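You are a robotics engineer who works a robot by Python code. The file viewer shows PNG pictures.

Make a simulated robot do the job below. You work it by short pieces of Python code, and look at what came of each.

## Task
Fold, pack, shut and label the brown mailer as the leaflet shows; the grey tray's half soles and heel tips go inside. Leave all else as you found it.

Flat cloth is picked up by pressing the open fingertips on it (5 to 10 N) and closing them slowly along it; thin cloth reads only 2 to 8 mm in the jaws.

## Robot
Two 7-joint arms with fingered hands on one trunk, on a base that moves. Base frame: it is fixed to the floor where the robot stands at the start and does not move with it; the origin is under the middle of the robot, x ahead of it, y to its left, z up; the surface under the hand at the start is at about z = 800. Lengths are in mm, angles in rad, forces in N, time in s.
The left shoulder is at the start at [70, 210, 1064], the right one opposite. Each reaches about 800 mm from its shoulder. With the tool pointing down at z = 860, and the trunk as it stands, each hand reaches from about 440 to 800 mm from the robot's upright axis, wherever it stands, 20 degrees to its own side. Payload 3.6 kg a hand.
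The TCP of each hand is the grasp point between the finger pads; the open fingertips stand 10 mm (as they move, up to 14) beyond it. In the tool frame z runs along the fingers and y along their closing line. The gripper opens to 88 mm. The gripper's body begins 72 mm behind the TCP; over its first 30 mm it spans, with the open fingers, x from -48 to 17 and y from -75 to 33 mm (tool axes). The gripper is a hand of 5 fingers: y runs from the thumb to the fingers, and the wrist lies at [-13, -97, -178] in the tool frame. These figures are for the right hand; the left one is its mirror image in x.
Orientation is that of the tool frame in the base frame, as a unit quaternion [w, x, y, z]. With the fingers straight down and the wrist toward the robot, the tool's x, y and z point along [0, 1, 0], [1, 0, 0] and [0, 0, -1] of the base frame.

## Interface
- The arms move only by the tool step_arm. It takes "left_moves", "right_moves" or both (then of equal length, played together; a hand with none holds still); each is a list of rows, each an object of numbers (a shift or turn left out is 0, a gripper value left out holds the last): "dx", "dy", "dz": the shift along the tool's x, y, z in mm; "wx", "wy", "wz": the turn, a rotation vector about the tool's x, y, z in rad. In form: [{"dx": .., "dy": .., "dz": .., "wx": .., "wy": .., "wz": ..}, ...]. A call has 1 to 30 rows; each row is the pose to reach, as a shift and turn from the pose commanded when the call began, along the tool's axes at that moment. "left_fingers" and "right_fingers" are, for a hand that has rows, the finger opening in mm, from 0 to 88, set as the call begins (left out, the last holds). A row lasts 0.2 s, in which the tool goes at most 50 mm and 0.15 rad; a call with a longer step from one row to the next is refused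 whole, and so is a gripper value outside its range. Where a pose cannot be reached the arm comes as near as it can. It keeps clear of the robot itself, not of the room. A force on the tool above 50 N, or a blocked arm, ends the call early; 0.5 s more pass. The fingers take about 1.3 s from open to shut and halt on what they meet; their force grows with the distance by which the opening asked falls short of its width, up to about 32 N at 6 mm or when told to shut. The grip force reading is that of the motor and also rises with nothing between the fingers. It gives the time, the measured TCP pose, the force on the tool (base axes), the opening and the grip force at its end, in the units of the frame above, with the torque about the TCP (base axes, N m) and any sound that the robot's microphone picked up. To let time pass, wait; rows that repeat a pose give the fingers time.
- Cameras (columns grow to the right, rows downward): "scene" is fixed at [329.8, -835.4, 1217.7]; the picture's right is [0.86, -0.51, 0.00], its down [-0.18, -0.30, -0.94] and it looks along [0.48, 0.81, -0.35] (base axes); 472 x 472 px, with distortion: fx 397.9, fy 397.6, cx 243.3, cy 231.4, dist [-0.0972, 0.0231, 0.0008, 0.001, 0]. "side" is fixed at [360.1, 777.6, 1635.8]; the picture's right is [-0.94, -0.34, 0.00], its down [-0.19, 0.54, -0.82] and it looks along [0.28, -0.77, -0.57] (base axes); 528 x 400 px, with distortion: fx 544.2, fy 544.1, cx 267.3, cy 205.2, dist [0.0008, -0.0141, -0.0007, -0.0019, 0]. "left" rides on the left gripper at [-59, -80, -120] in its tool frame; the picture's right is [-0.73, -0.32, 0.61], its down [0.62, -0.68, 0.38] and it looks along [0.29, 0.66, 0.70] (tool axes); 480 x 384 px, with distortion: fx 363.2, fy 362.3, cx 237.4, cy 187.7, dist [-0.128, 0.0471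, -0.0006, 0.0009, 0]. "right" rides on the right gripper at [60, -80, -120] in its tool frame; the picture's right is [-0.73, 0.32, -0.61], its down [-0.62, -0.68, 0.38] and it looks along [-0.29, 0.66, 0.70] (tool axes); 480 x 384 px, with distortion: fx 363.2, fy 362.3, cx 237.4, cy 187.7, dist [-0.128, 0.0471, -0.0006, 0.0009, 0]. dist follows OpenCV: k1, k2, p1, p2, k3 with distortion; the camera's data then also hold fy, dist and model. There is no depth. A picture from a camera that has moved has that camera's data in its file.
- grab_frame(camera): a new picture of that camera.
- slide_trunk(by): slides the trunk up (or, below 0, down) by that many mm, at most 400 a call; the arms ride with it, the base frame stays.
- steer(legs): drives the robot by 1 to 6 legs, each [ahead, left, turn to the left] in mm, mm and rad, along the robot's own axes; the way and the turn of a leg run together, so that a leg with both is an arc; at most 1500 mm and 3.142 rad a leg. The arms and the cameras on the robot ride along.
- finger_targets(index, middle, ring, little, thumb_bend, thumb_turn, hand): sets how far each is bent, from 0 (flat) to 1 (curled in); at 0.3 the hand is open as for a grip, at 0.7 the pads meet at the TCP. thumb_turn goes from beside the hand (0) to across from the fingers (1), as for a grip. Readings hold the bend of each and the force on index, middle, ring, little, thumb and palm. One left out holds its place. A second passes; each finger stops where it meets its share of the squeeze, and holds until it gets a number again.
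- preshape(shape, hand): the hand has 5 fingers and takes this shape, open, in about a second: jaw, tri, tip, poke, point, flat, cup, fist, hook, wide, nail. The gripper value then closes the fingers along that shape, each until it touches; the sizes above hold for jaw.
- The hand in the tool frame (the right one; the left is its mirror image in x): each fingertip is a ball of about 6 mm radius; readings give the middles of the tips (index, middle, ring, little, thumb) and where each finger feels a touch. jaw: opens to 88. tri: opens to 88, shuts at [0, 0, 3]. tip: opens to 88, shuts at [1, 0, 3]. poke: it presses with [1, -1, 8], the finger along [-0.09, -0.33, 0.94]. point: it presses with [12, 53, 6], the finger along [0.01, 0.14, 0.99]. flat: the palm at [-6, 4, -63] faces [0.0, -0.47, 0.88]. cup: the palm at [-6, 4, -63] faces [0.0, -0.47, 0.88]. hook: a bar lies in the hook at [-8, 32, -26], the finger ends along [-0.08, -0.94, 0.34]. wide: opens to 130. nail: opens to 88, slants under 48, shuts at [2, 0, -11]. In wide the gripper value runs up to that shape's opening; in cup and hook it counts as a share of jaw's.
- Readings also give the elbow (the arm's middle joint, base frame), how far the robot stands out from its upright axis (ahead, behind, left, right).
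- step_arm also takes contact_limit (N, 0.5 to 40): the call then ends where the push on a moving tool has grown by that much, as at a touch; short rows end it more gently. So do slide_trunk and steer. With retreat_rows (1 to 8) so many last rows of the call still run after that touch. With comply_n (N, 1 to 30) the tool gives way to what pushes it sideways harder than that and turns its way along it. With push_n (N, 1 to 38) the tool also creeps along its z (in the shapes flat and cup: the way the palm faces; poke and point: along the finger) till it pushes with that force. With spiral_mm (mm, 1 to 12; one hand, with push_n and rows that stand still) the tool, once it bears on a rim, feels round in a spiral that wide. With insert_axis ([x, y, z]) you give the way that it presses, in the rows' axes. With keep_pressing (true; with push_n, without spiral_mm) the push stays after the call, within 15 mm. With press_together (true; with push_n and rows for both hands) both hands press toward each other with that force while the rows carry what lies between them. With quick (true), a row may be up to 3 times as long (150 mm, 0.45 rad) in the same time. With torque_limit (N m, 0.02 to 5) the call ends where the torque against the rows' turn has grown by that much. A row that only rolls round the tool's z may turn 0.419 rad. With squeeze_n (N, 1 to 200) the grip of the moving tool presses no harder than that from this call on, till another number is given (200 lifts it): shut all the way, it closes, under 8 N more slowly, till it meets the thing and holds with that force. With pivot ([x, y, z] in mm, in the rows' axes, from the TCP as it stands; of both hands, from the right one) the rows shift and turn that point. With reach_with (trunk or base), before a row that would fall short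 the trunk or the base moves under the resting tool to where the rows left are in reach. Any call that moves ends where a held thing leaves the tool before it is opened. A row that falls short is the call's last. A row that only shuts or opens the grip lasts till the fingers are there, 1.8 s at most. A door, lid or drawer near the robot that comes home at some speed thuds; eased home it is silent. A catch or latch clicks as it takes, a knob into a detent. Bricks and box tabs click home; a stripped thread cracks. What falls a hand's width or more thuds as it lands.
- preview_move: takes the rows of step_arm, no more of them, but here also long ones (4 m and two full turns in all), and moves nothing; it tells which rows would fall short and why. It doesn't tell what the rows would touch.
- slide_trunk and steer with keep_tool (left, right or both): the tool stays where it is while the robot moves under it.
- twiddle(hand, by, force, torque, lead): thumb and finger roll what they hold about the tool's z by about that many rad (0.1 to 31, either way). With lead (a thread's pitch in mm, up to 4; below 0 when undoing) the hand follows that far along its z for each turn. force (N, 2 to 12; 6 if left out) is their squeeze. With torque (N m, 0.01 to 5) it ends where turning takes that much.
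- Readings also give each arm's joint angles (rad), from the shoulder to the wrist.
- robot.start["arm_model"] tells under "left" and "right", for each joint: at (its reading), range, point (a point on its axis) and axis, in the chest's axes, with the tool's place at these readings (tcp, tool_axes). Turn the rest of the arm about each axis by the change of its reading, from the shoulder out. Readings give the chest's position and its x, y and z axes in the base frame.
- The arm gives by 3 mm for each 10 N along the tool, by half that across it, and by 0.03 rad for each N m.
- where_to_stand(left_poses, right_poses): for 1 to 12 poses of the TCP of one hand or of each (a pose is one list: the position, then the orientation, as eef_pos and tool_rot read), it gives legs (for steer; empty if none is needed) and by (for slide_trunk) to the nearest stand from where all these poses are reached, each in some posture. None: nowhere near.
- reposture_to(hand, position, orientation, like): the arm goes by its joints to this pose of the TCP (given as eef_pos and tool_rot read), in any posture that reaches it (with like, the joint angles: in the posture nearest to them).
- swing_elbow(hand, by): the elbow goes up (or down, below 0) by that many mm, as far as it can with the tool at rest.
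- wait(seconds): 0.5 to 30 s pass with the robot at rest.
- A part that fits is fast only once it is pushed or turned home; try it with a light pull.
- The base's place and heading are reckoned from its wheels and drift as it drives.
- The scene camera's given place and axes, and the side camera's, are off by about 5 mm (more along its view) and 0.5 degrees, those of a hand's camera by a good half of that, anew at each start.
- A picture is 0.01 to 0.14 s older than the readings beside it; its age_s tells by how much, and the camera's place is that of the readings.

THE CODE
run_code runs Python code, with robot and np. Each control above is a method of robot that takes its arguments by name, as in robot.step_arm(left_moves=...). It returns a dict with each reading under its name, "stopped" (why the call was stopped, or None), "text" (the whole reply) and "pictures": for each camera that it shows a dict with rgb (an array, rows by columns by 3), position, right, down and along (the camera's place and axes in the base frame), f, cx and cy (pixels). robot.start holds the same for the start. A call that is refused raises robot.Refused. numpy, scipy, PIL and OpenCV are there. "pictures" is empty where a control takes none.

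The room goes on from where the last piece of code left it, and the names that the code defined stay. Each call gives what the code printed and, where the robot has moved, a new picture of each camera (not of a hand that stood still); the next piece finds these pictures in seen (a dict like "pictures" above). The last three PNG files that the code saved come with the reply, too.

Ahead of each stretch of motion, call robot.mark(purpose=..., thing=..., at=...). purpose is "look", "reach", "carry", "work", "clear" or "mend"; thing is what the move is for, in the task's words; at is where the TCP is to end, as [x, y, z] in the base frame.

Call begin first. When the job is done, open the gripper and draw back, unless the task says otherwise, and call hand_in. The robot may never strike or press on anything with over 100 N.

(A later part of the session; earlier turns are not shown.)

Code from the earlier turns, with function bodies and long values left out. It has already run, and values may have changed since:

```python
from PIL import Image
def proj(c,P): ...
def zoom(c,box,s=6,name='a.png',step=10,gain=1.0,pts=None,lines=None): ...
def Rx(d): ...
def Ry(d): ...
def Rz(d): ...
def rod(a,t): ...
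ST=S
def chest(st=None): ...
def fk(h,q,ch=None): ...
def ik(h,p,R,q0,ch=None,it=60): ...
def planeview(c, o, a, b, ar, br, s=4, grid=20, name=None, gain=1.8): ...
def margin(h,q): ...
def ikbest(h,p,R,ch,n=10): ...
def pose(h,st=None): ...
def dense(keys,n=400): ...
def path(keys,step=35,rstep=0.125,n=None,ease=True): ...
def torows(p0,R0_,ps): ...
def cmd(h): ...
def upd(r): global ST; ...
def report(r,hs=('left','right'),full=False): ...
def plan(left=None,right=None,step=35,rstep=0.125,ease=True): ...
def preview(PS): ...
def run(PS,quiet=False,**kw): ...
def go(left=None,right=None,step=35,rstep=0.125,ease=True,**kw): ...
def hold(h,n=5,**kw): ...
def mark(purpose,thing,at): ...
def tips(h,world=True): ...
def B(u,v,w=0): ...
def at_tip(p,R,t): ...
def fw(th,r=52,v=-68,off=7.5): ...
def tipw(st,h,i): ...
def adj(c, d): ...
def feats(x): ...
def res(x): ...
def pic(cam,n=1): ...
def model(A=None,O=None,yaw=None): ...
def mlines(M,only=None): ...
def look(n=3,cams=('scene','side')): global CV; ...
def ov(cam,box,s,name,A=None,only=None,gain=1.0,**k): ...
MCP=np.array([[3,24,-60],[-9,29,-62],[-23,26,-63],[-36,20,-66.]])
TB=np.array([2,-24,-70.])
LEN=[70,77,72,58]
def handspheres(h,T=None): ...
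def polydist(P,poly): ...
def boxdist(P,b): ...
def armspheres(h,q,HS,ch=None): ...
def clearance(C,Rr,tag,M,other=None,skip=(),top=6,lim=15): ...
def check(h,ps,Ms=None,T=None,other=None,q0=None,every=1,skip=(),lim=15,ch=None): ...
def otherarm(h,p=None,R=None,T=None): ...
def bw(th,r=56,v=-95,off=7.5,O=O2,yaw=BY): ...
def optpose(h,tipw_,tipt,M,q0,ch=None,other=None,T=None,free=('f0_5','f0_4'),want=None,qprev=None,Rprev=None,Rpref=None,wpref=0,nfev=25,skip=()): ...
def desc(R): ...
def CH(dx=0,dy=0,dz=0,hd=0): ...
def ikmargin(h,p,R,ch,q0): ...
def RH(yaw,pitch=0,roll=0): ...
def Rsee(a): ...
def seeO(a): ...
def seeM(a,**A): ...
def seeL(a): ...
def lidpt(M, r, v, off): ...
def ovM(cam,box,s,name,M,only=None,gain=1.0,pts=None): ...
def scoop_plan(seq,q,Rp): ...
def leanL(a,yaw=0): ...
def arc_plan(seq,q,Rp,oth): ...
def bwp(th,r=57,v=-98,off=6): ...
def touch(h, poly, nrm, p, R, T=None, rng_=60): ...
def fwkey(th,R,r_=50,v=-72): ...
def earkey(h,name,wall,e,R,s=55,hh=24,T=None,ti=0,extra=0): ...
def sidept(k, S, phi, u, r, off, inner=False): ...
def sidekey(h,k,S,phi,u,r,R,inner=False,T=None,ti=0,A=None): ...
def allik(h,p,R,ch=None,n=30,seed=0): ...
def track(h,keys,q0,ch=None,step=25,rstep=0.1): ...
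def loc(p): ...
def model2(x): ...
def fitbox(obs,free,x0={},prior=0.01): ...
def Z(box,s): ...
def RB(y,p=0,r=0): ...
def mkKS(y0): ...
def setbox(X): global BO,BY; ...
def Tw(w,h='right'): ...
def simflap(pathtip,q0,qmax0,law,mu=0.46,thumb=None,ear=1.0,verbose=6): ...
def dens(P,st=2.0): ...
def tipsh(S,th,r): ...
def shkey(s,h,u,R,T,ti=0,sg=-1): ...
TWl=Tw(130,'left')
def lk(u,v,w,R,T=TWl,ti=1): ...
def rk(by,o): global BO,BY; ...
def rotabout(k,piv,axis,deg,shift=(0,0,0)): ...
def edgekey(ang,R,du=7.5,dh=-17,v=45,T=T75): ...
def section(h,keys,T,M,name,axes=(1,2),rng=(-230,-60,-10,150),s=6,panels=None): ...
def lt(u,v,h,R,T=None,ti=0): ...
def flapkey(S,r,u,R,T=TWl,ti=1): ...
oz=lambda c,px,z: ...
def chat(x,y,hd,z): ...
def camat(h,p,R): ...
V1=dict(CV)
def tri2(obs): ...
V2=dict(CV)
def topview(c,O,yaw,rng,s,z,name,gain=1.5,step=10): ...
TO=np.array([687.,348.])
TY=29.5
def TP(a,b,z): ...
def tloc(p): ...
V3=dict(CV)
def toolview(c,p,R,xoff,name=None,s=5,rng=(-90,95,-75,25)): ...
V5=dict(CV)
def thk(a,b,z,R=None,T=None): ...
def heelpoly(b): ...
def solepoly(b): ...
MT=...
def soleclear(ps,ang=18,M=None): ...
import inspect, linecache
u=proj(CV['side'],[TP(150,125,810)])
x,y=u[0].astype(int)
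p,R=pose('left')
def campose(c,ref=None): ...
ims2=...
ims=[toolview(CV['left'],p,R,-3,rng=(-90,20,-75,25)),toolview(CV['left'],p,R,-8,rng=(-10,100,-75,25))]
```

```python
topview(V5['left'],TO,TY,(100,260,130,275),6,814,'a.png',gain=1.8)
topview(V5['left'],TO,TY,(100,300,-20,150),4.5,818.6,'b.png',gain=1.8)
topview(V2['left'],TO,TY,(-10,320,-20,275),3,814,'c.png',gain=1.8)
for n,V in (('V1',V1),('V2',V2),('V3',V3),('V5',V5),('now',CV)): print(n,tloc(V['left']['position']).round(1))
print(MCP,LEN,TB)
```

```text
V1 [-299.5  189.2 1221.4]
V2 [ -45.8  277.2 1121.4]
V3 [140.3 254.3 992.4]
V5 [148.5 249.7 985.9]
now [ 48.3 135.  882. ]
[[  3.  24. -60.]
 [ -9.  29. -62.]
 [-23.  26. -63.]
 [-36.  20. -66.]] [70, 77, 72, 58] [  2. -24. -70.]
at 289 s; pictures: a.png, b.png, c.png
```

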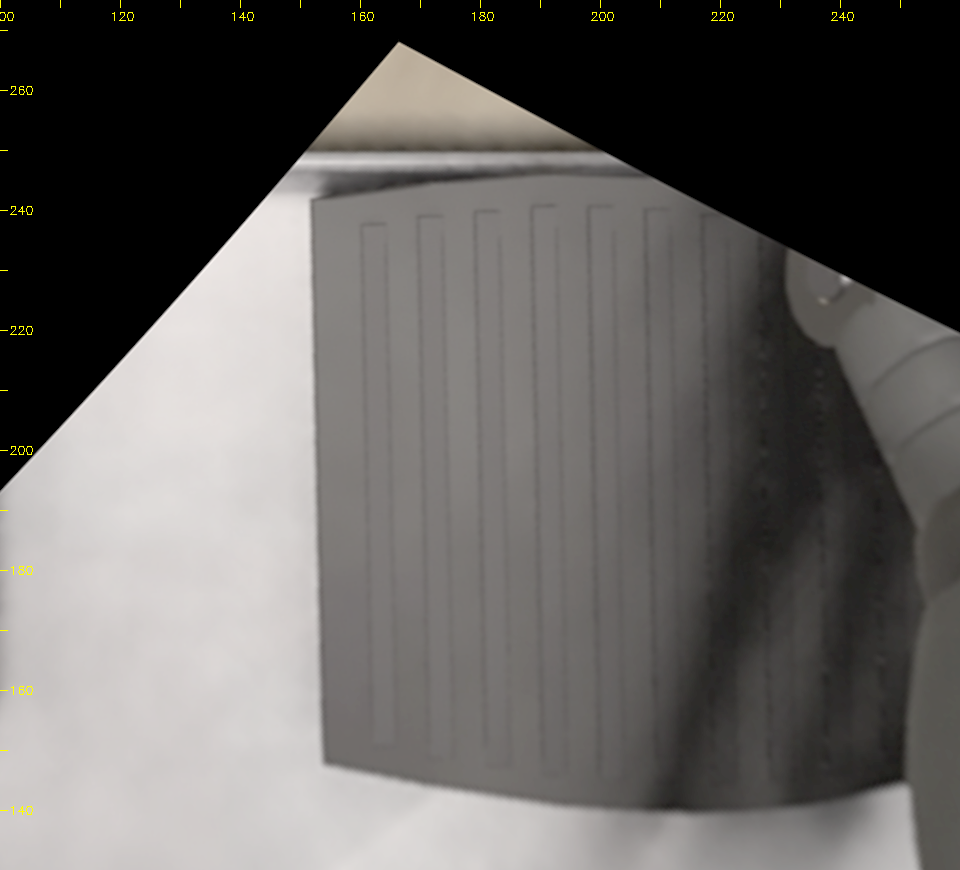

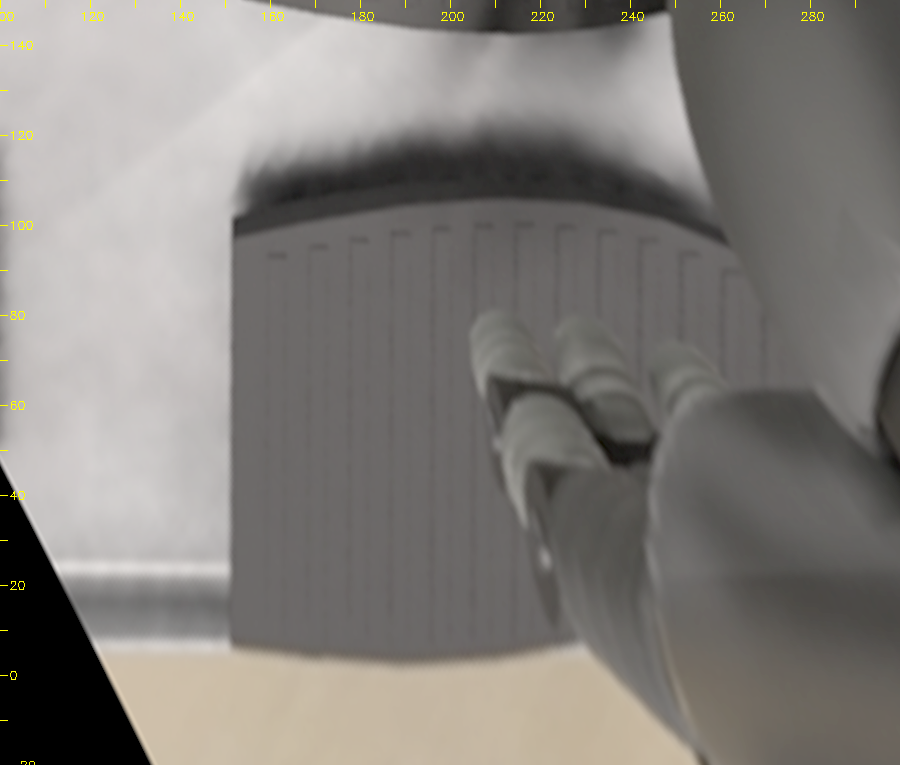

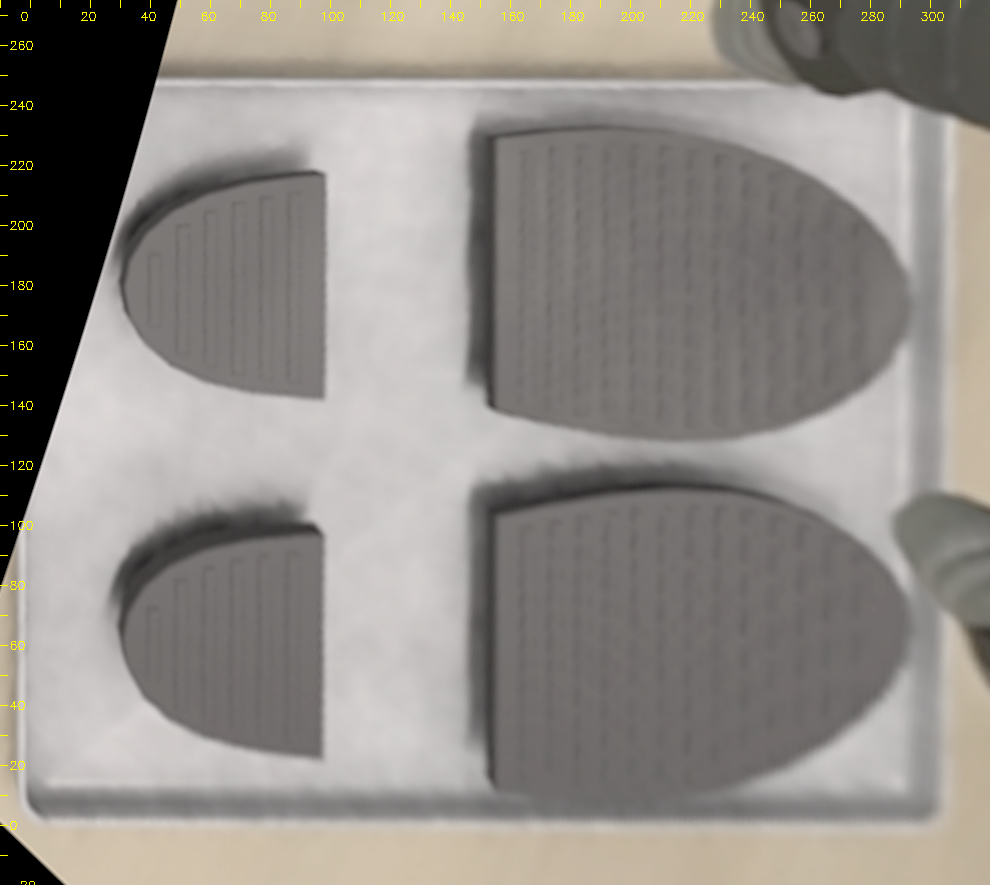

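```python
Rg=RH(TY-90,0)
def tcp_t(a,b,z,R=None): return (TP(a,b,z),Rg if R is None else R)
kpre=tcp_t(216,197.5,838)
KA=[thk(153,194,832),(np.array([742,600,880.]),RH(15,-16)),(np.array([762,614,878.]),RH(-25,-3)),kpre]
o=track('left',[cmd('left')]+KA+[tcp_t(216,206,810)],np.array(ST['left_joint angles']),step=30,rstep=0.12)
for q,w in o: print(np.round(q,2),round(float(w),2))
P=plan(left=KA,step=30,rstep=0.14)
preview(P)
check('left',P['left'][1:],MT,Tw(114,'left'),None,lim=14,every=1)
# carry path check
KC=[tcp_t(216,204,900),(np.array([735,450,960.]),RH(-62,0)),(np.array([660,230,975.]),RH(-78,0)),(B(58,20,140),RB(-90,0)),(B(60,-30,95),RB(-90,0)),(B(68,-35,12),RB(-90,0))]
o2=track('left',[kpre]+KC,o[-2][0],step=30,rstep=0.12)
for q,w in o2: print(np.round(q,2),round(float(w),2))
check('left',KC[2:],model(),Tw(114,'left'),None,lim=30,q0=o2[3][0])
```

```text
[ 1.2  1.5 -2.1  1.9 -0.3 -1.2  2.4] 0.24
[ 1.2  1.8 -1.9  1.9  0.2 -0.6  1.7] 0.4
[ 1.   1.6 -1.5  1.4  2.2 -0.5 -0.8] 0.61
[ 0.9  1.2 -1.4  0.7  2.5 -1.2 -1.7] 0.25
[ 0.9  1.2 -1.3  0.5  2.5 -1.2 -1.8] 0.21
15 rows; every row is in reach
left fingertips at the last pose, as now bent (base frame): [[786.0, 600.0, 834.0], [798.0, 607.0, 834.0], [810.0, 613.0, 837.0], [822.0, 618.0, 847.0], [765.0, 647.0, 835.0]]
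0 [743. 602. 859.] ik 0/0 m0.38 j6 []
1 [742. 601. 872.] ik 0/0 m0.50 j3 []
2 [742. 600. 879.] ik 0/0 m0.59 j4 []
3 [742. 600. 880.] ik 0/0 m0.63 j4 []
4 [745. 602. 880.] ik 0/0 m0.70 j4 []
5 [749. 605. 880.] ik 0/0 m0.78 j4 []
6 [754. 608. 879.] ik 0/0 m0.85 j2 []
7 [758. 611. 879.] ik 0/0 m0.74 j5 []
8 [762. 614. 878.] ik 0/0 m0.59 j5 []
9 [766. 617. 874.] ik 0/0 m0.48 j5 []
10 [769. 620. 867.] ik 0/0 m0.41 j5 []
11 [773. 622. 856.] ik 0/0 m0.38 j5 []
12 [776. 625. 844.] ik 0/0 m0.34 j6 []
13 [778. 626. 838.] ik 0/0 m0.26 j6 []
[ 1.2  1.4 -1.6  0.9  2.4 -1.2 -1.6] 0.23
[ 1.6  1.6 -1.8  1.8  2.  -0.9 -0.8] 0.31
[ 1.6  1.2 -1.8  2.1  1.6 -0.8 -0.2] 0.36
[ 1.5  0.2 -1.7  1.6  1.4 -0.8  0.1] 0.37
[ 1.4  0.  -1.7  1.3  1.4 -0.7  0.1] 0.43
[ 1.2 -0.  -1.7  1.1  1.4 -0.7 -0.1] 0.37
0 [660. 230. 975.] ik 0/0 m0.36 j4 []
1 [618. -76. 943.] ik 0/0 m0.60 j2 []
2 [ 621. -126.  898.] ik 0/0 m0.42 j2 []
3 [ 629. -131.  815.] ik 0/0 m0.35 j2 [(10.6, 'base', 'f1_5'), (11.1, 'Ir', 'f1_4'), (14.6, 'table', 'f1_5'), (16.4, 'eFr', 'f1_4'), (18.1, 'Sr', 'f1_4'), (18.7, 'eBr', 'f2_5')]
at 289 s; pictures: scene, side
```

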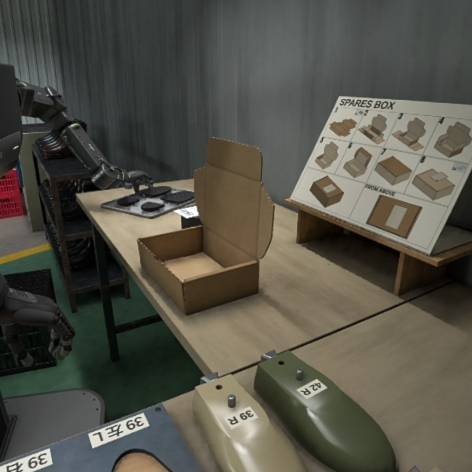

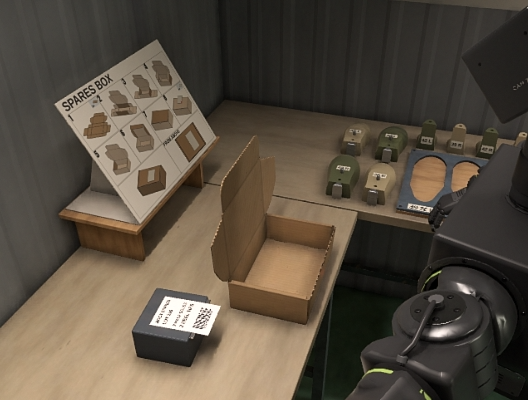

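```python
mark('mend','first half sole: come down across its width for a wide grip',kpre[0])
r=run({'left':P['left'][:2]},quiet=True)
r=run({'left':P['left'][2:]},left_fingers=114)
T114=np.array(ST['left_fingertips']); print(T114.round(1).tolist(),[np.round(tloc(t),1) for t in tips('left')])
look(6,('scene','left')); V8=dict(CV)
topview(CV['left'],TO,TY,(140,320,90,280),4.5,818.6,'a.png',gain=1.8)
zoom(CV['left'],(0,0,480,384),2,'b.png',gain=1.8,pts=tips('left'))
```

```text
t 293.8 stopped None [] {"left joints allow a turn about the tool's z of": [0.175, -0.698]}
  left [777.9, 623.5, 838.9] F [0.6, 0.8, -1.2] w 112.7 ff [0.1, 0.1, 0.1, 0.0, 0.0, 0.0]  err [ 0.2 -2.8  0.9] 0.2deg q [0.86, 1.26, -1.22, 0.74, 2.38, -1.15, -1.65]
[[-6.2, 62.6, -5.3], [8.5, 62.8, -3.8], [23.3, 62.8, -8.3], [37.2, 60.1, -24.8], [-0.6, -63.6, -5.7]] [array([208.6, 132.4, 844.2]), array([223.3, 132.2, 842.8]), array([238.1, 132.2, 847.4]), array([251.9, 135. , 863.9]), array([214.1, 258.6, 844.5])]
at 294 s; pictures: scene, left, side, a.png, b.png
```

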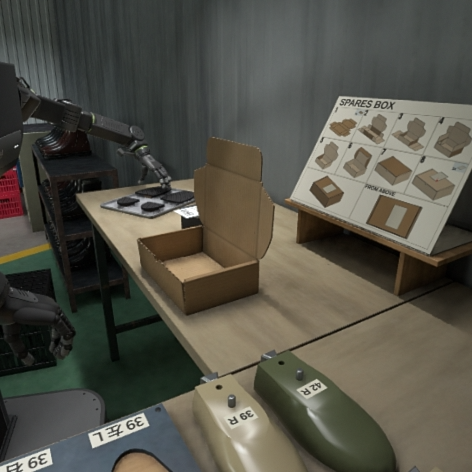

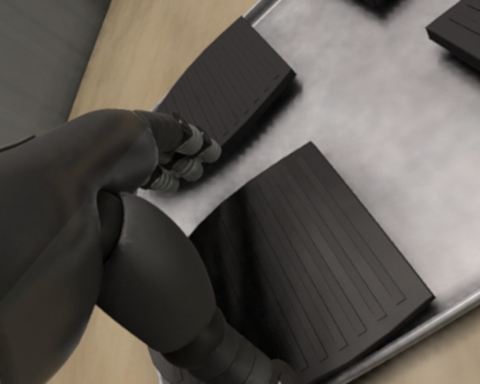

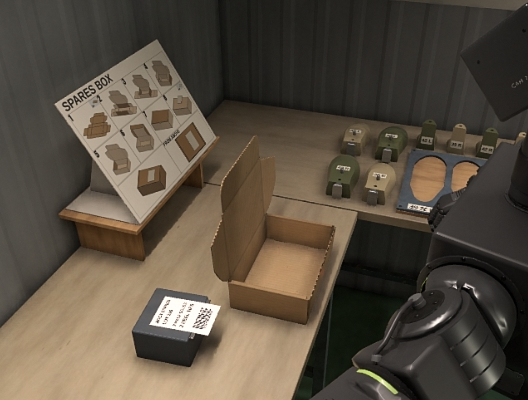

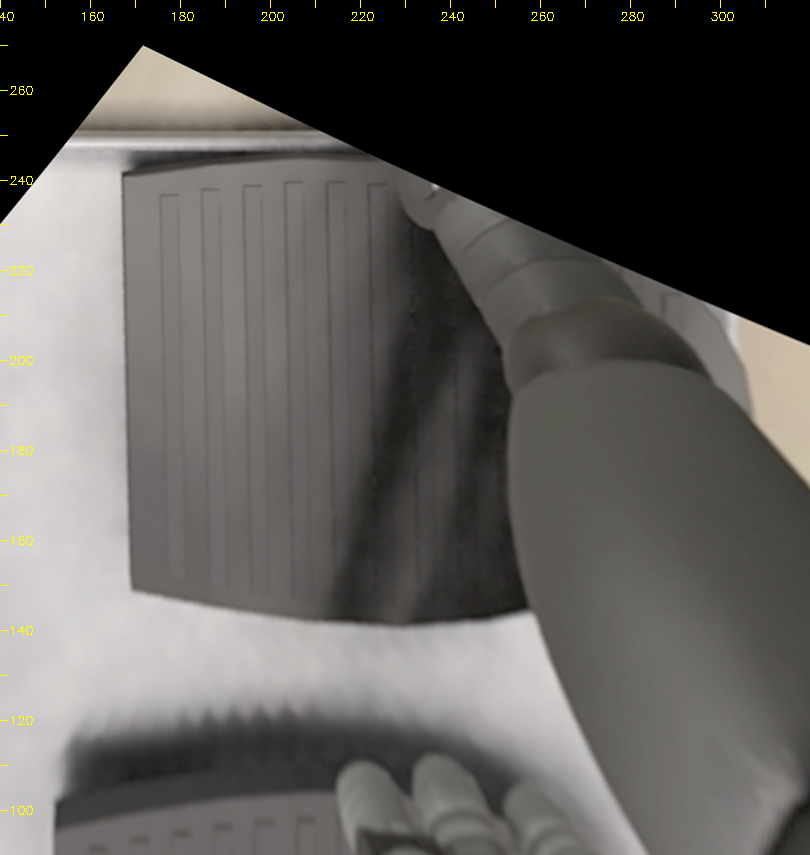

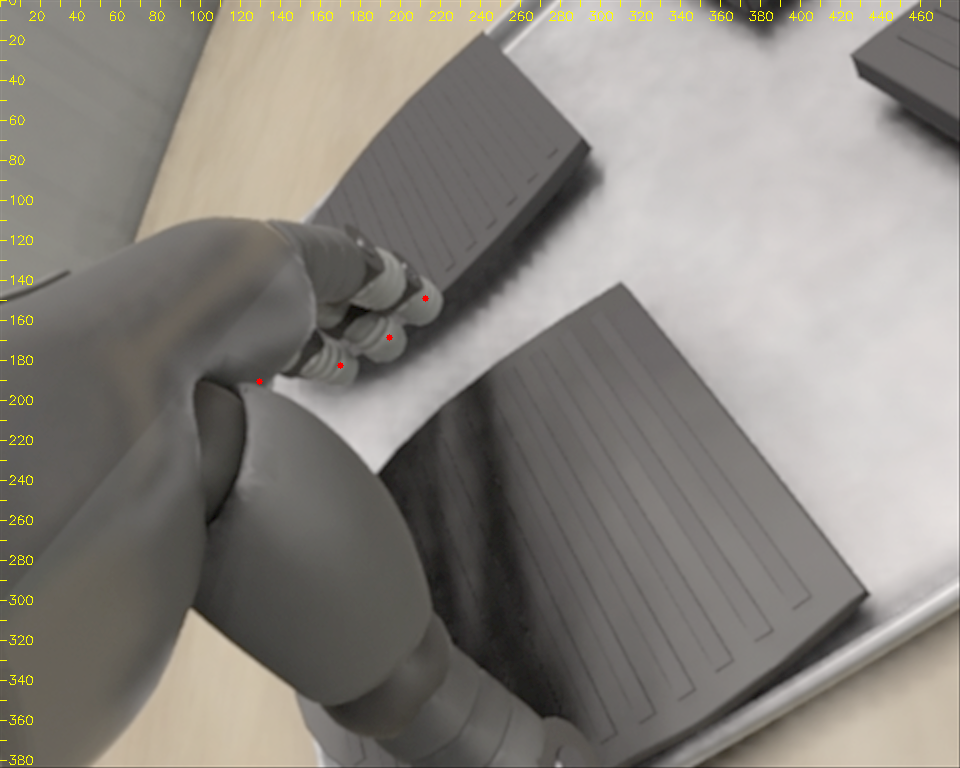

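```python
k0=cmd('left'); m0=tloc(pose('left')[0]); print(m0)
def rel(a,b,z): return (k0[0]+Rz(TY)@(np.array([a,b,z])-m0),k0[1])
mark('reach','first half sole on the grey tray',TP(214,208,811.3))
r=run({'left':[rel(214,195,830),rel(214,195,818),rel(214,196,813),rel(214,202,811.5),rel(214,208,811.3)]})
print(tloc(pose('left')[0]),[np.round(tloc(t),1) for t in tips('left')])
look(4,('left',)); 
topview(CV['left'],TO,TY,(140,320,90,280),4.5,818.6,'a.png',gain=1.8)
zoom(CV['left'],(0,0,480,384),2,'b.png',gain=1.8,pts=tips('left'))
```

```text
[214.8 195.  838.9]
t 295.4 stopped None [] {'left_touch': [[-4.8, 56.6, -10.8], None, None, None, None], "left joints allow a turn about the tool's z of": [0.0, -0.698]}
  left [768.7, 634.9, 809.6] F [-0.3, -1.4, 0.0] w 113.9 ff [0.5, 0.2, 0.1, 0.1, 0.1, 0.0]  err [-2.  -2.3 -0.8] 0.3deg q [0.8, 1.18, -1.19, 0.58, 2.42, -1.19, -1.76]
[212.4 209.5 809.6] [array([207.1, 146.5, 815.5]), array([221. , 146.7, 813.4]), array([235.8, 146.7, 817.9]), array([249.6, 149.5, 834.5]), array([211.6, 273.1, 815.4])]
at 295 s; pictures: scene, left, side, a.png, b.png
```

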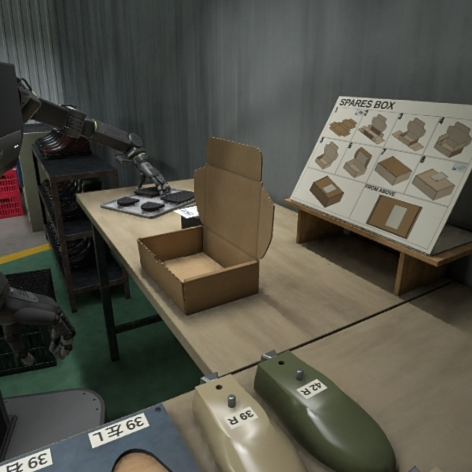

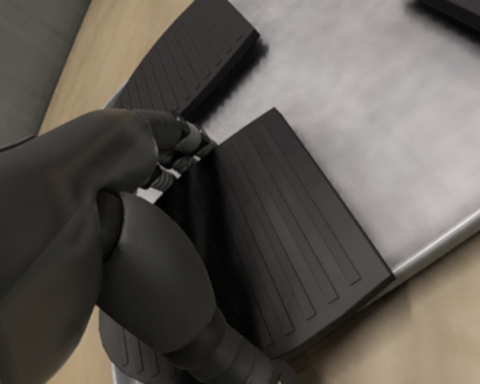

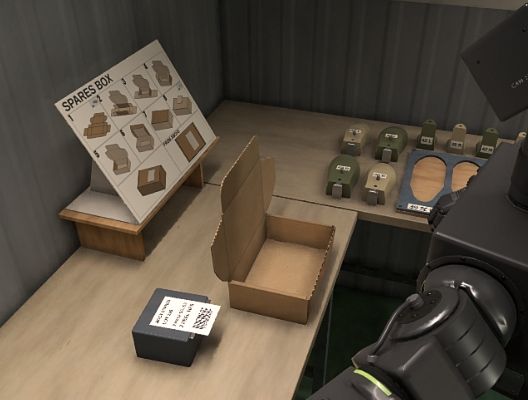

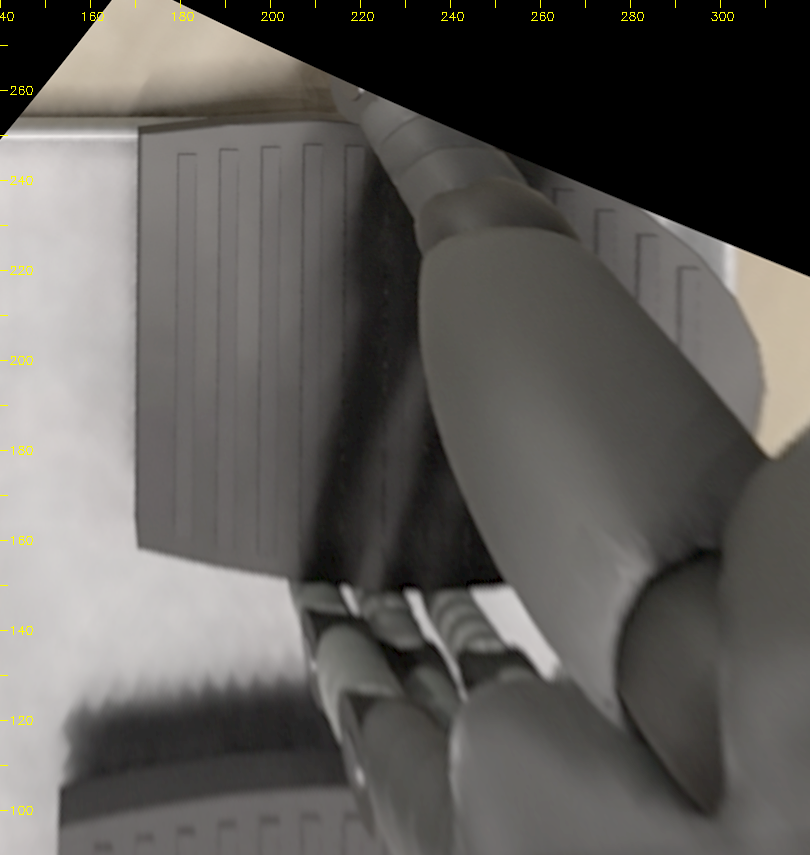

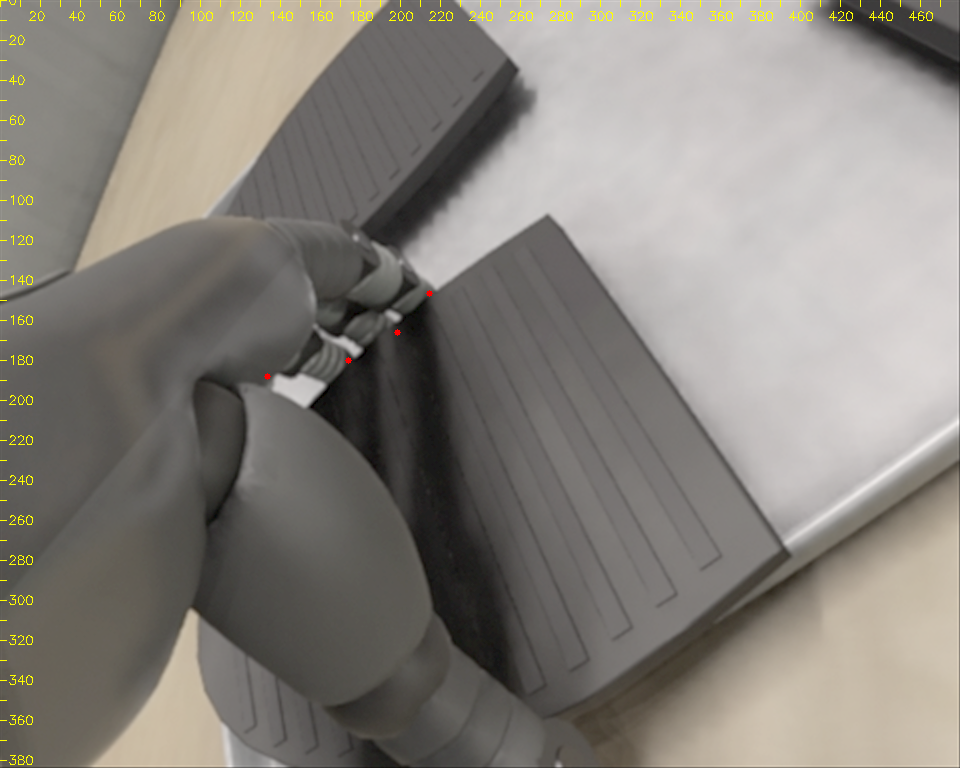

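```python
k0=cmd('left')
mark('work','first half sole: grip it across its width',pose('left')[0])
r=run({'left':[(k0[0]+[0,0,0.6],k0[1])]*4},left_fingers=86,squeeze_n=11)
print(tloc(pose('left')[0]),[np.round(tloc(t),1) for t in tips('left')],np.round(ST['left_fingertips'],1).tolist(),ST['left_finger_force'],ST['left_bend'])
look(3,('left',)); 
zoom(CV['left'],(0,0,480,384),2,'b.png',gain=1.8,pts=tips('left'))
```

```text
t 297.2 stopped None [] {'left_mean force': [-0.04, -0.12, 1.08], 'left_touch': [[-4.6, 52.2, -8.2], [8.8, 54.0, 0.2], [22.7, 52.2, -6.4], None, [-2.2, -48.9, -8.1]], 'right_mean force': [0.05, -0.22, 0.18], "left joints allow a turn about the tool's z of": [0.0, -0.698]}
  left [770.3, 636.3, 809.6] F [-1.4, -0.5, 1.9] w 101.7 ff [2.9, 6.3, 2.7, 0.0, 10.5, 0.0]  err [-0.4 -0.9 -1.4] 0.3deg q [0.81, 1.18, -1.19, 0.58, 2.42, -1.19, -1.76]
[214.5 209.9 809.6] [array([209.9, 152.5, 812. ]), array([223.8, 153.7, 808.3]), array([238. , 153.1, 813.6]), array([251.6, 161.3, 826.9]), array([213.6, 263.1, 810.8])] [[-4.7, 57.4, -2.4], [9.2, 56.2, 1.4], [23.4, 56.9, -3.9], [37.1, 48.7, -17.1], [-0.7, -53.2, -1.3]] 11.1 [0.26, 0.26, 0.25, 0.3, 0.16, 0.97]
at 297 s; pictures: scene, left, side, b.png
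```

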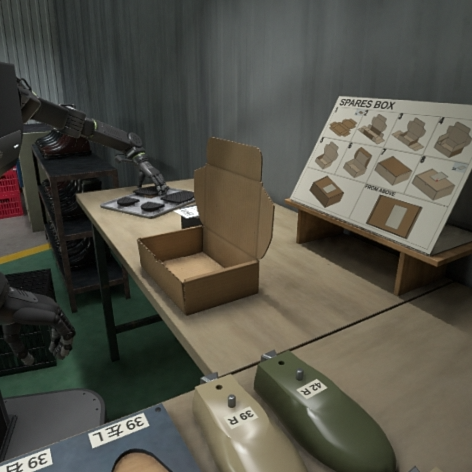

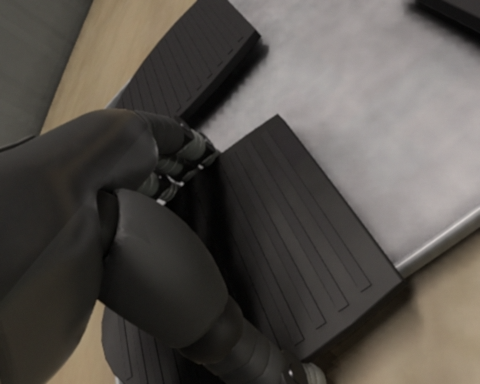

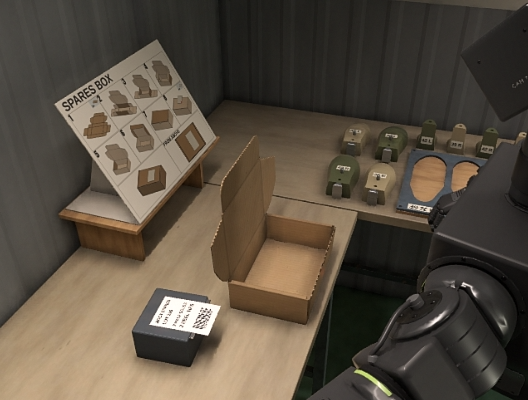

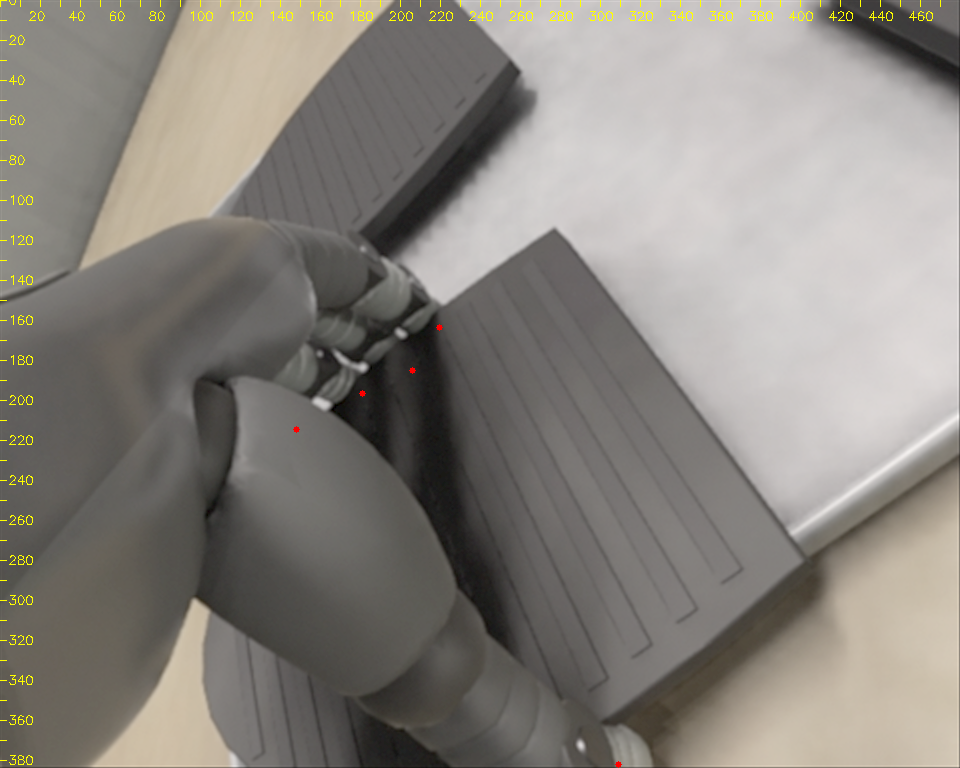

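```python
k0=cmd('left'); old=CV['left']
mark('carry','first half sole to the brown mailer',B(68,-30,12))
r=run({'left':[(k0[0]+[-0.25*d*(d>20),-0.3*d*(d>20),d],k0[1]) for d in (4,12,26,42)]})
print(tloc(pose('left')[0]),np.round(ST['left_fingertips'],1).tolist(),ST['left_finger_force'],ST['left_bend'])
look(3,('scene','left'))
Image.fromarray(np.hstack([zoom(old,(60,0,480,384),1.4,None,gain=1.8),zoom(CV['left'],(60,0,480,384),1.4,None,gain=1.8)])).save('b.png')
zoom(CV['scene'],(95,150,205,222),9,'a.png',gain=1.4,step=5)
```

```text
t 298.4 stopped None [] {'left_touch': [[-5.1, 51.8, -7.8], [9.3, 51.8, -1.9], [23.0, 51.7, -5.8], None, [-0.7, -49.5, -9.5]], "left joints allow a turn about the tool's z of": [0.349, -0.698]}
  left [760.0, 623.4, 852.1] F [-0.3, -0.4, -0.9] w 100.9 ff [2.5, 4.4, 3.8, 0.0, 10.7, 0.0]  err [-0.2 -1.2 -0.9] 0.3deg q [0.78, 1.38, -1.18, 0.93, 2.4, -1.09, -1.6]
[199.1 203.7 852.1] [[-5.9, 55.6, -3.8], [8.2, 55.5, 1.2], [23.1, 56.2, -2.3], [37.1, 48.7, -17.1], [-0.9, -54.9, -0.5]] 10.8 [0.27, 0.27, 0.25, 0.31, 0.17, 0.97]
at 298 s; pictures: scene, left, side, b.png, a.png
```

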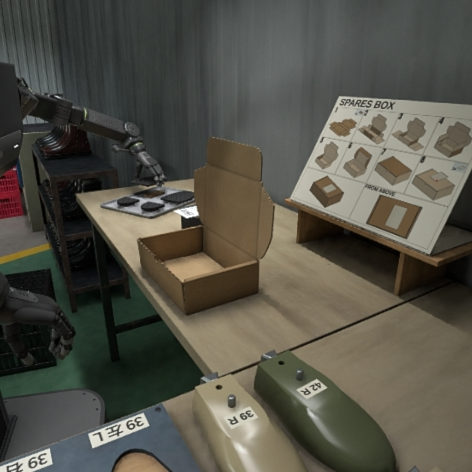

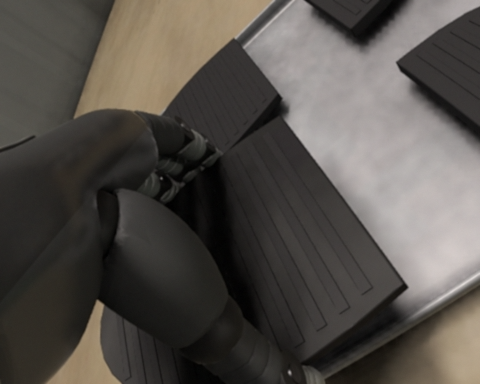

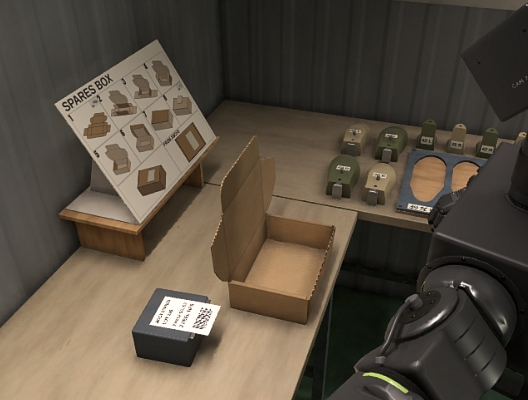

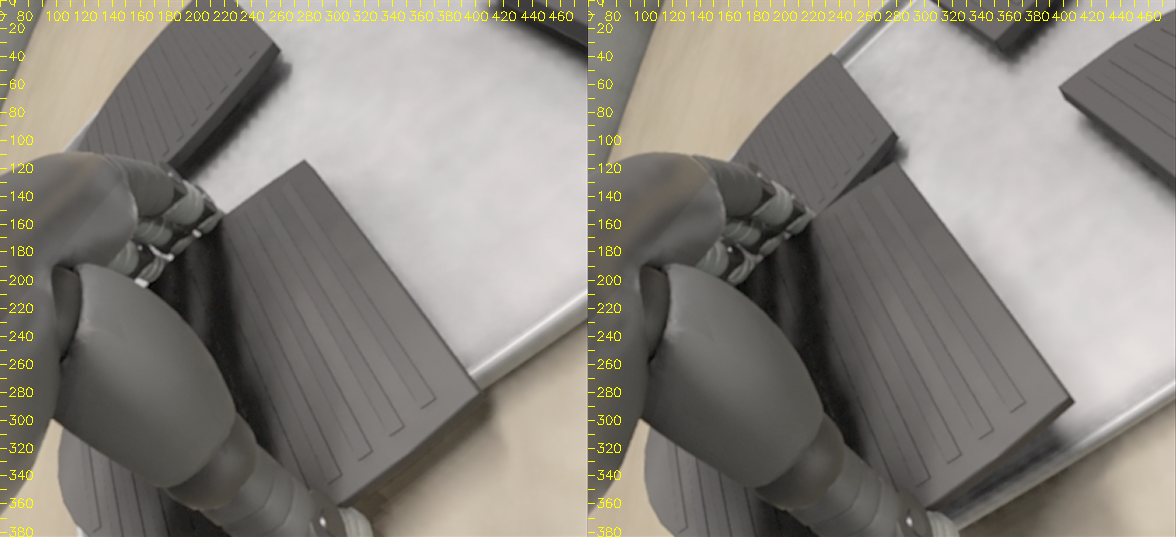

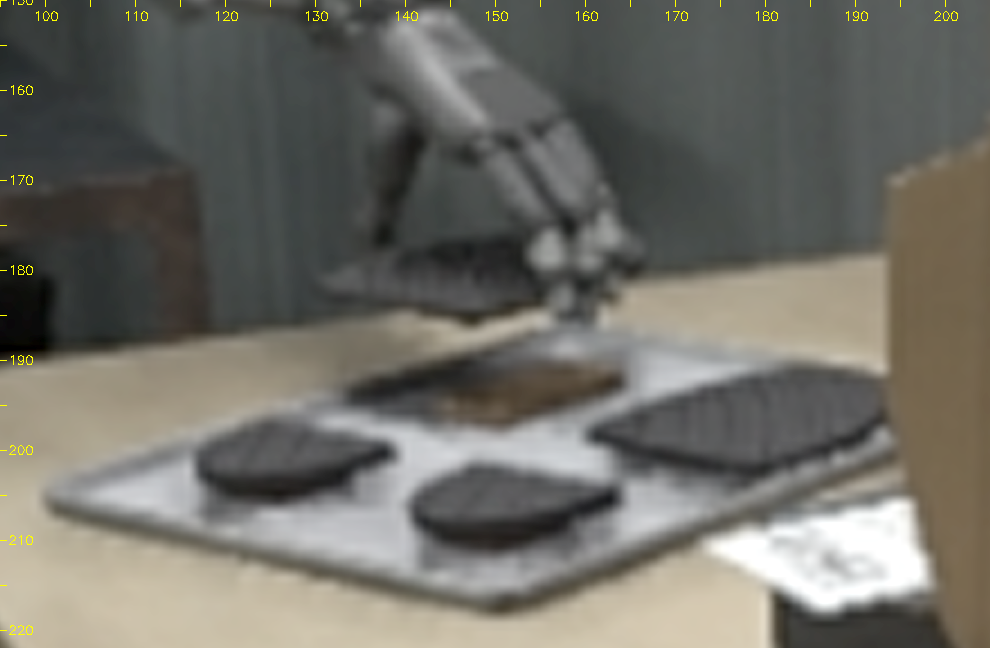

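```python
TS=np.array(ST['left_fingertips'])
SOLE=np.array([[x,y,-5] for x,w in ((-44,46),(0,52),(45,46),(75,30),(95,6)) for y in (-w,0,w)],float)
def goodclear(ps,G=SOLE,M=None,lim=30):
    for p,R in ps:
        C=p+G@R.T; print(np.round(p),clearance(C,np.full(len(C),2.),['s%d'%i for i in range(len(C))],model() if M is None else M,lim=lim,top=3))
KC=[(np.array([728,520,915.]),RH(-62,0)),(np.array([660,300,935.]),RH(-74,0)),(B(52,130,130),RB(-88,0)),(B(53,10,112),RB(-90,0)),(B(55,-22,92),RB(-90,0))]
P=plan(left=KC,step=44,rstep=0.12)
goodclear(P['left'][8:])
check('left',P['left'][::2],model(),TS,None,lim=25)
preview(P)
```

```text
[657. 286. 935.] []
[646. 243. 935.] []
[635. 201. 935.] []
[625. 158. 934.] []
[616. 115. 934.] []
[611.  72. 934.] [(15.8, 'wl', 's14')]
[609.  28. 933.] [(18.4, 'wl', 's14'), (19.2, 'L', 's14')]
[610. -16. 929.] [(18.6, 'L', 's14')]
[612. -59. 922.] [(18.0, 'L', 's14')]
[ 614. -100.  908.] [(16.7, 'L', 's14')]
[ 615. -118.  895.] [(15.4, 'L', 's14'), (29.2, 'F', 's0'), (29.4, 'Bk', 's14')]
0 [755. 608. 866.] ik 0/0 m0.36 j6 []
1 [733. 536. 911.] ik 0/0 m0.51 j6 []
2 [706. 454. 925.] ik 0/0 m0.60 j6 []
3 [679. 371. 933.] ik 0/0 m0.48 j4 []
4 [657. 286. 935.] ik 0/0 m0.35 j4 []
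5 [635. 201. 935.] ik 0/0 m0.31 j4 []
6 [616. 115. 934.] ik 0/0 m0.32 j6 []
7 [609.  28. 933.] ik 0/0 m0.27 j6 []
8 [612. -59. 922.] ik 0/0 m0.30 j6 []
9 [ 615. -118.  895.] ik 0/0 m0.37 j6 []
19 rows; every row is in reach
left fingertips at the last pose, as now bent (base frame): [[612.0, -176.0, 896.0], [626.0, -174.0, 892.0], [640.0, -175.0, 896.0], [653.0, -168.0, 910.0], [613.0, -66.0, 894.0]]
at 298 s; pictures: scene, side
```

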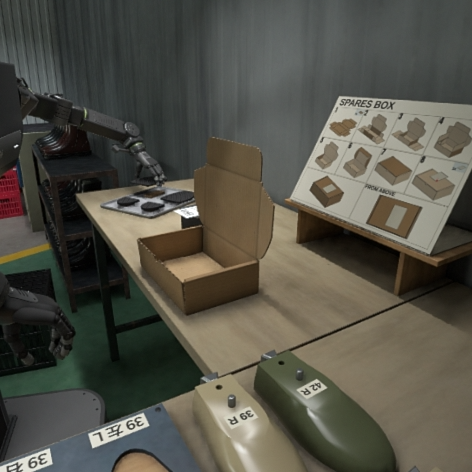

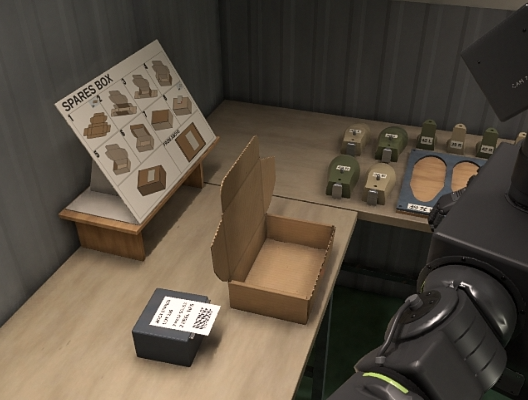

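```python
KC=[(np.array([728,520,915.]),RH(-62,0)),(np.array([658,300,935.]),RH(-74,0)),(B(44,130,130),RB(-88,0)),(B(46,10,112),RB(-90,0)),(B(52,-22,92),RB(-90,0))]
r=go(left=KC,step=44,rstep=0.12)
look(6,('scene','side','left')); V9=dict(CV)
ov('left',(0,0,480,384),2,'a.png',gain=1.5)
ov('side',(190,130,370,340),4.5,'b.png',gain=1.2)
ov('scene',(110,120,300,330),4.5,'c.png',gain=1.2)
```

```text
t 303.0 stopped None [] {'left_touch': [[-5.0, 52.4, -8.5], [10.2, 53.1, -1.4], [23.7, 52.1, -6.4], None, [-0.7, -49.4, -7.9]], "left joints allow a turn about the tool's z of": [1.047, -1.571]}
  left [611.8, -119.2, 893.2] F [-0.6, 0.5, -0.9] w 100.9 ff [1.7, 3.6, 6.3, 0.0, 11.3, 0.1]  err [-0.6 -1.3 -1.8] 0.2deg q [1.11, 0.06, -1.34, 1.41, 1.09, -1.03, -0.01]
at 303 s; pictures: scene, left, side, a.png, b.png, c.png
```

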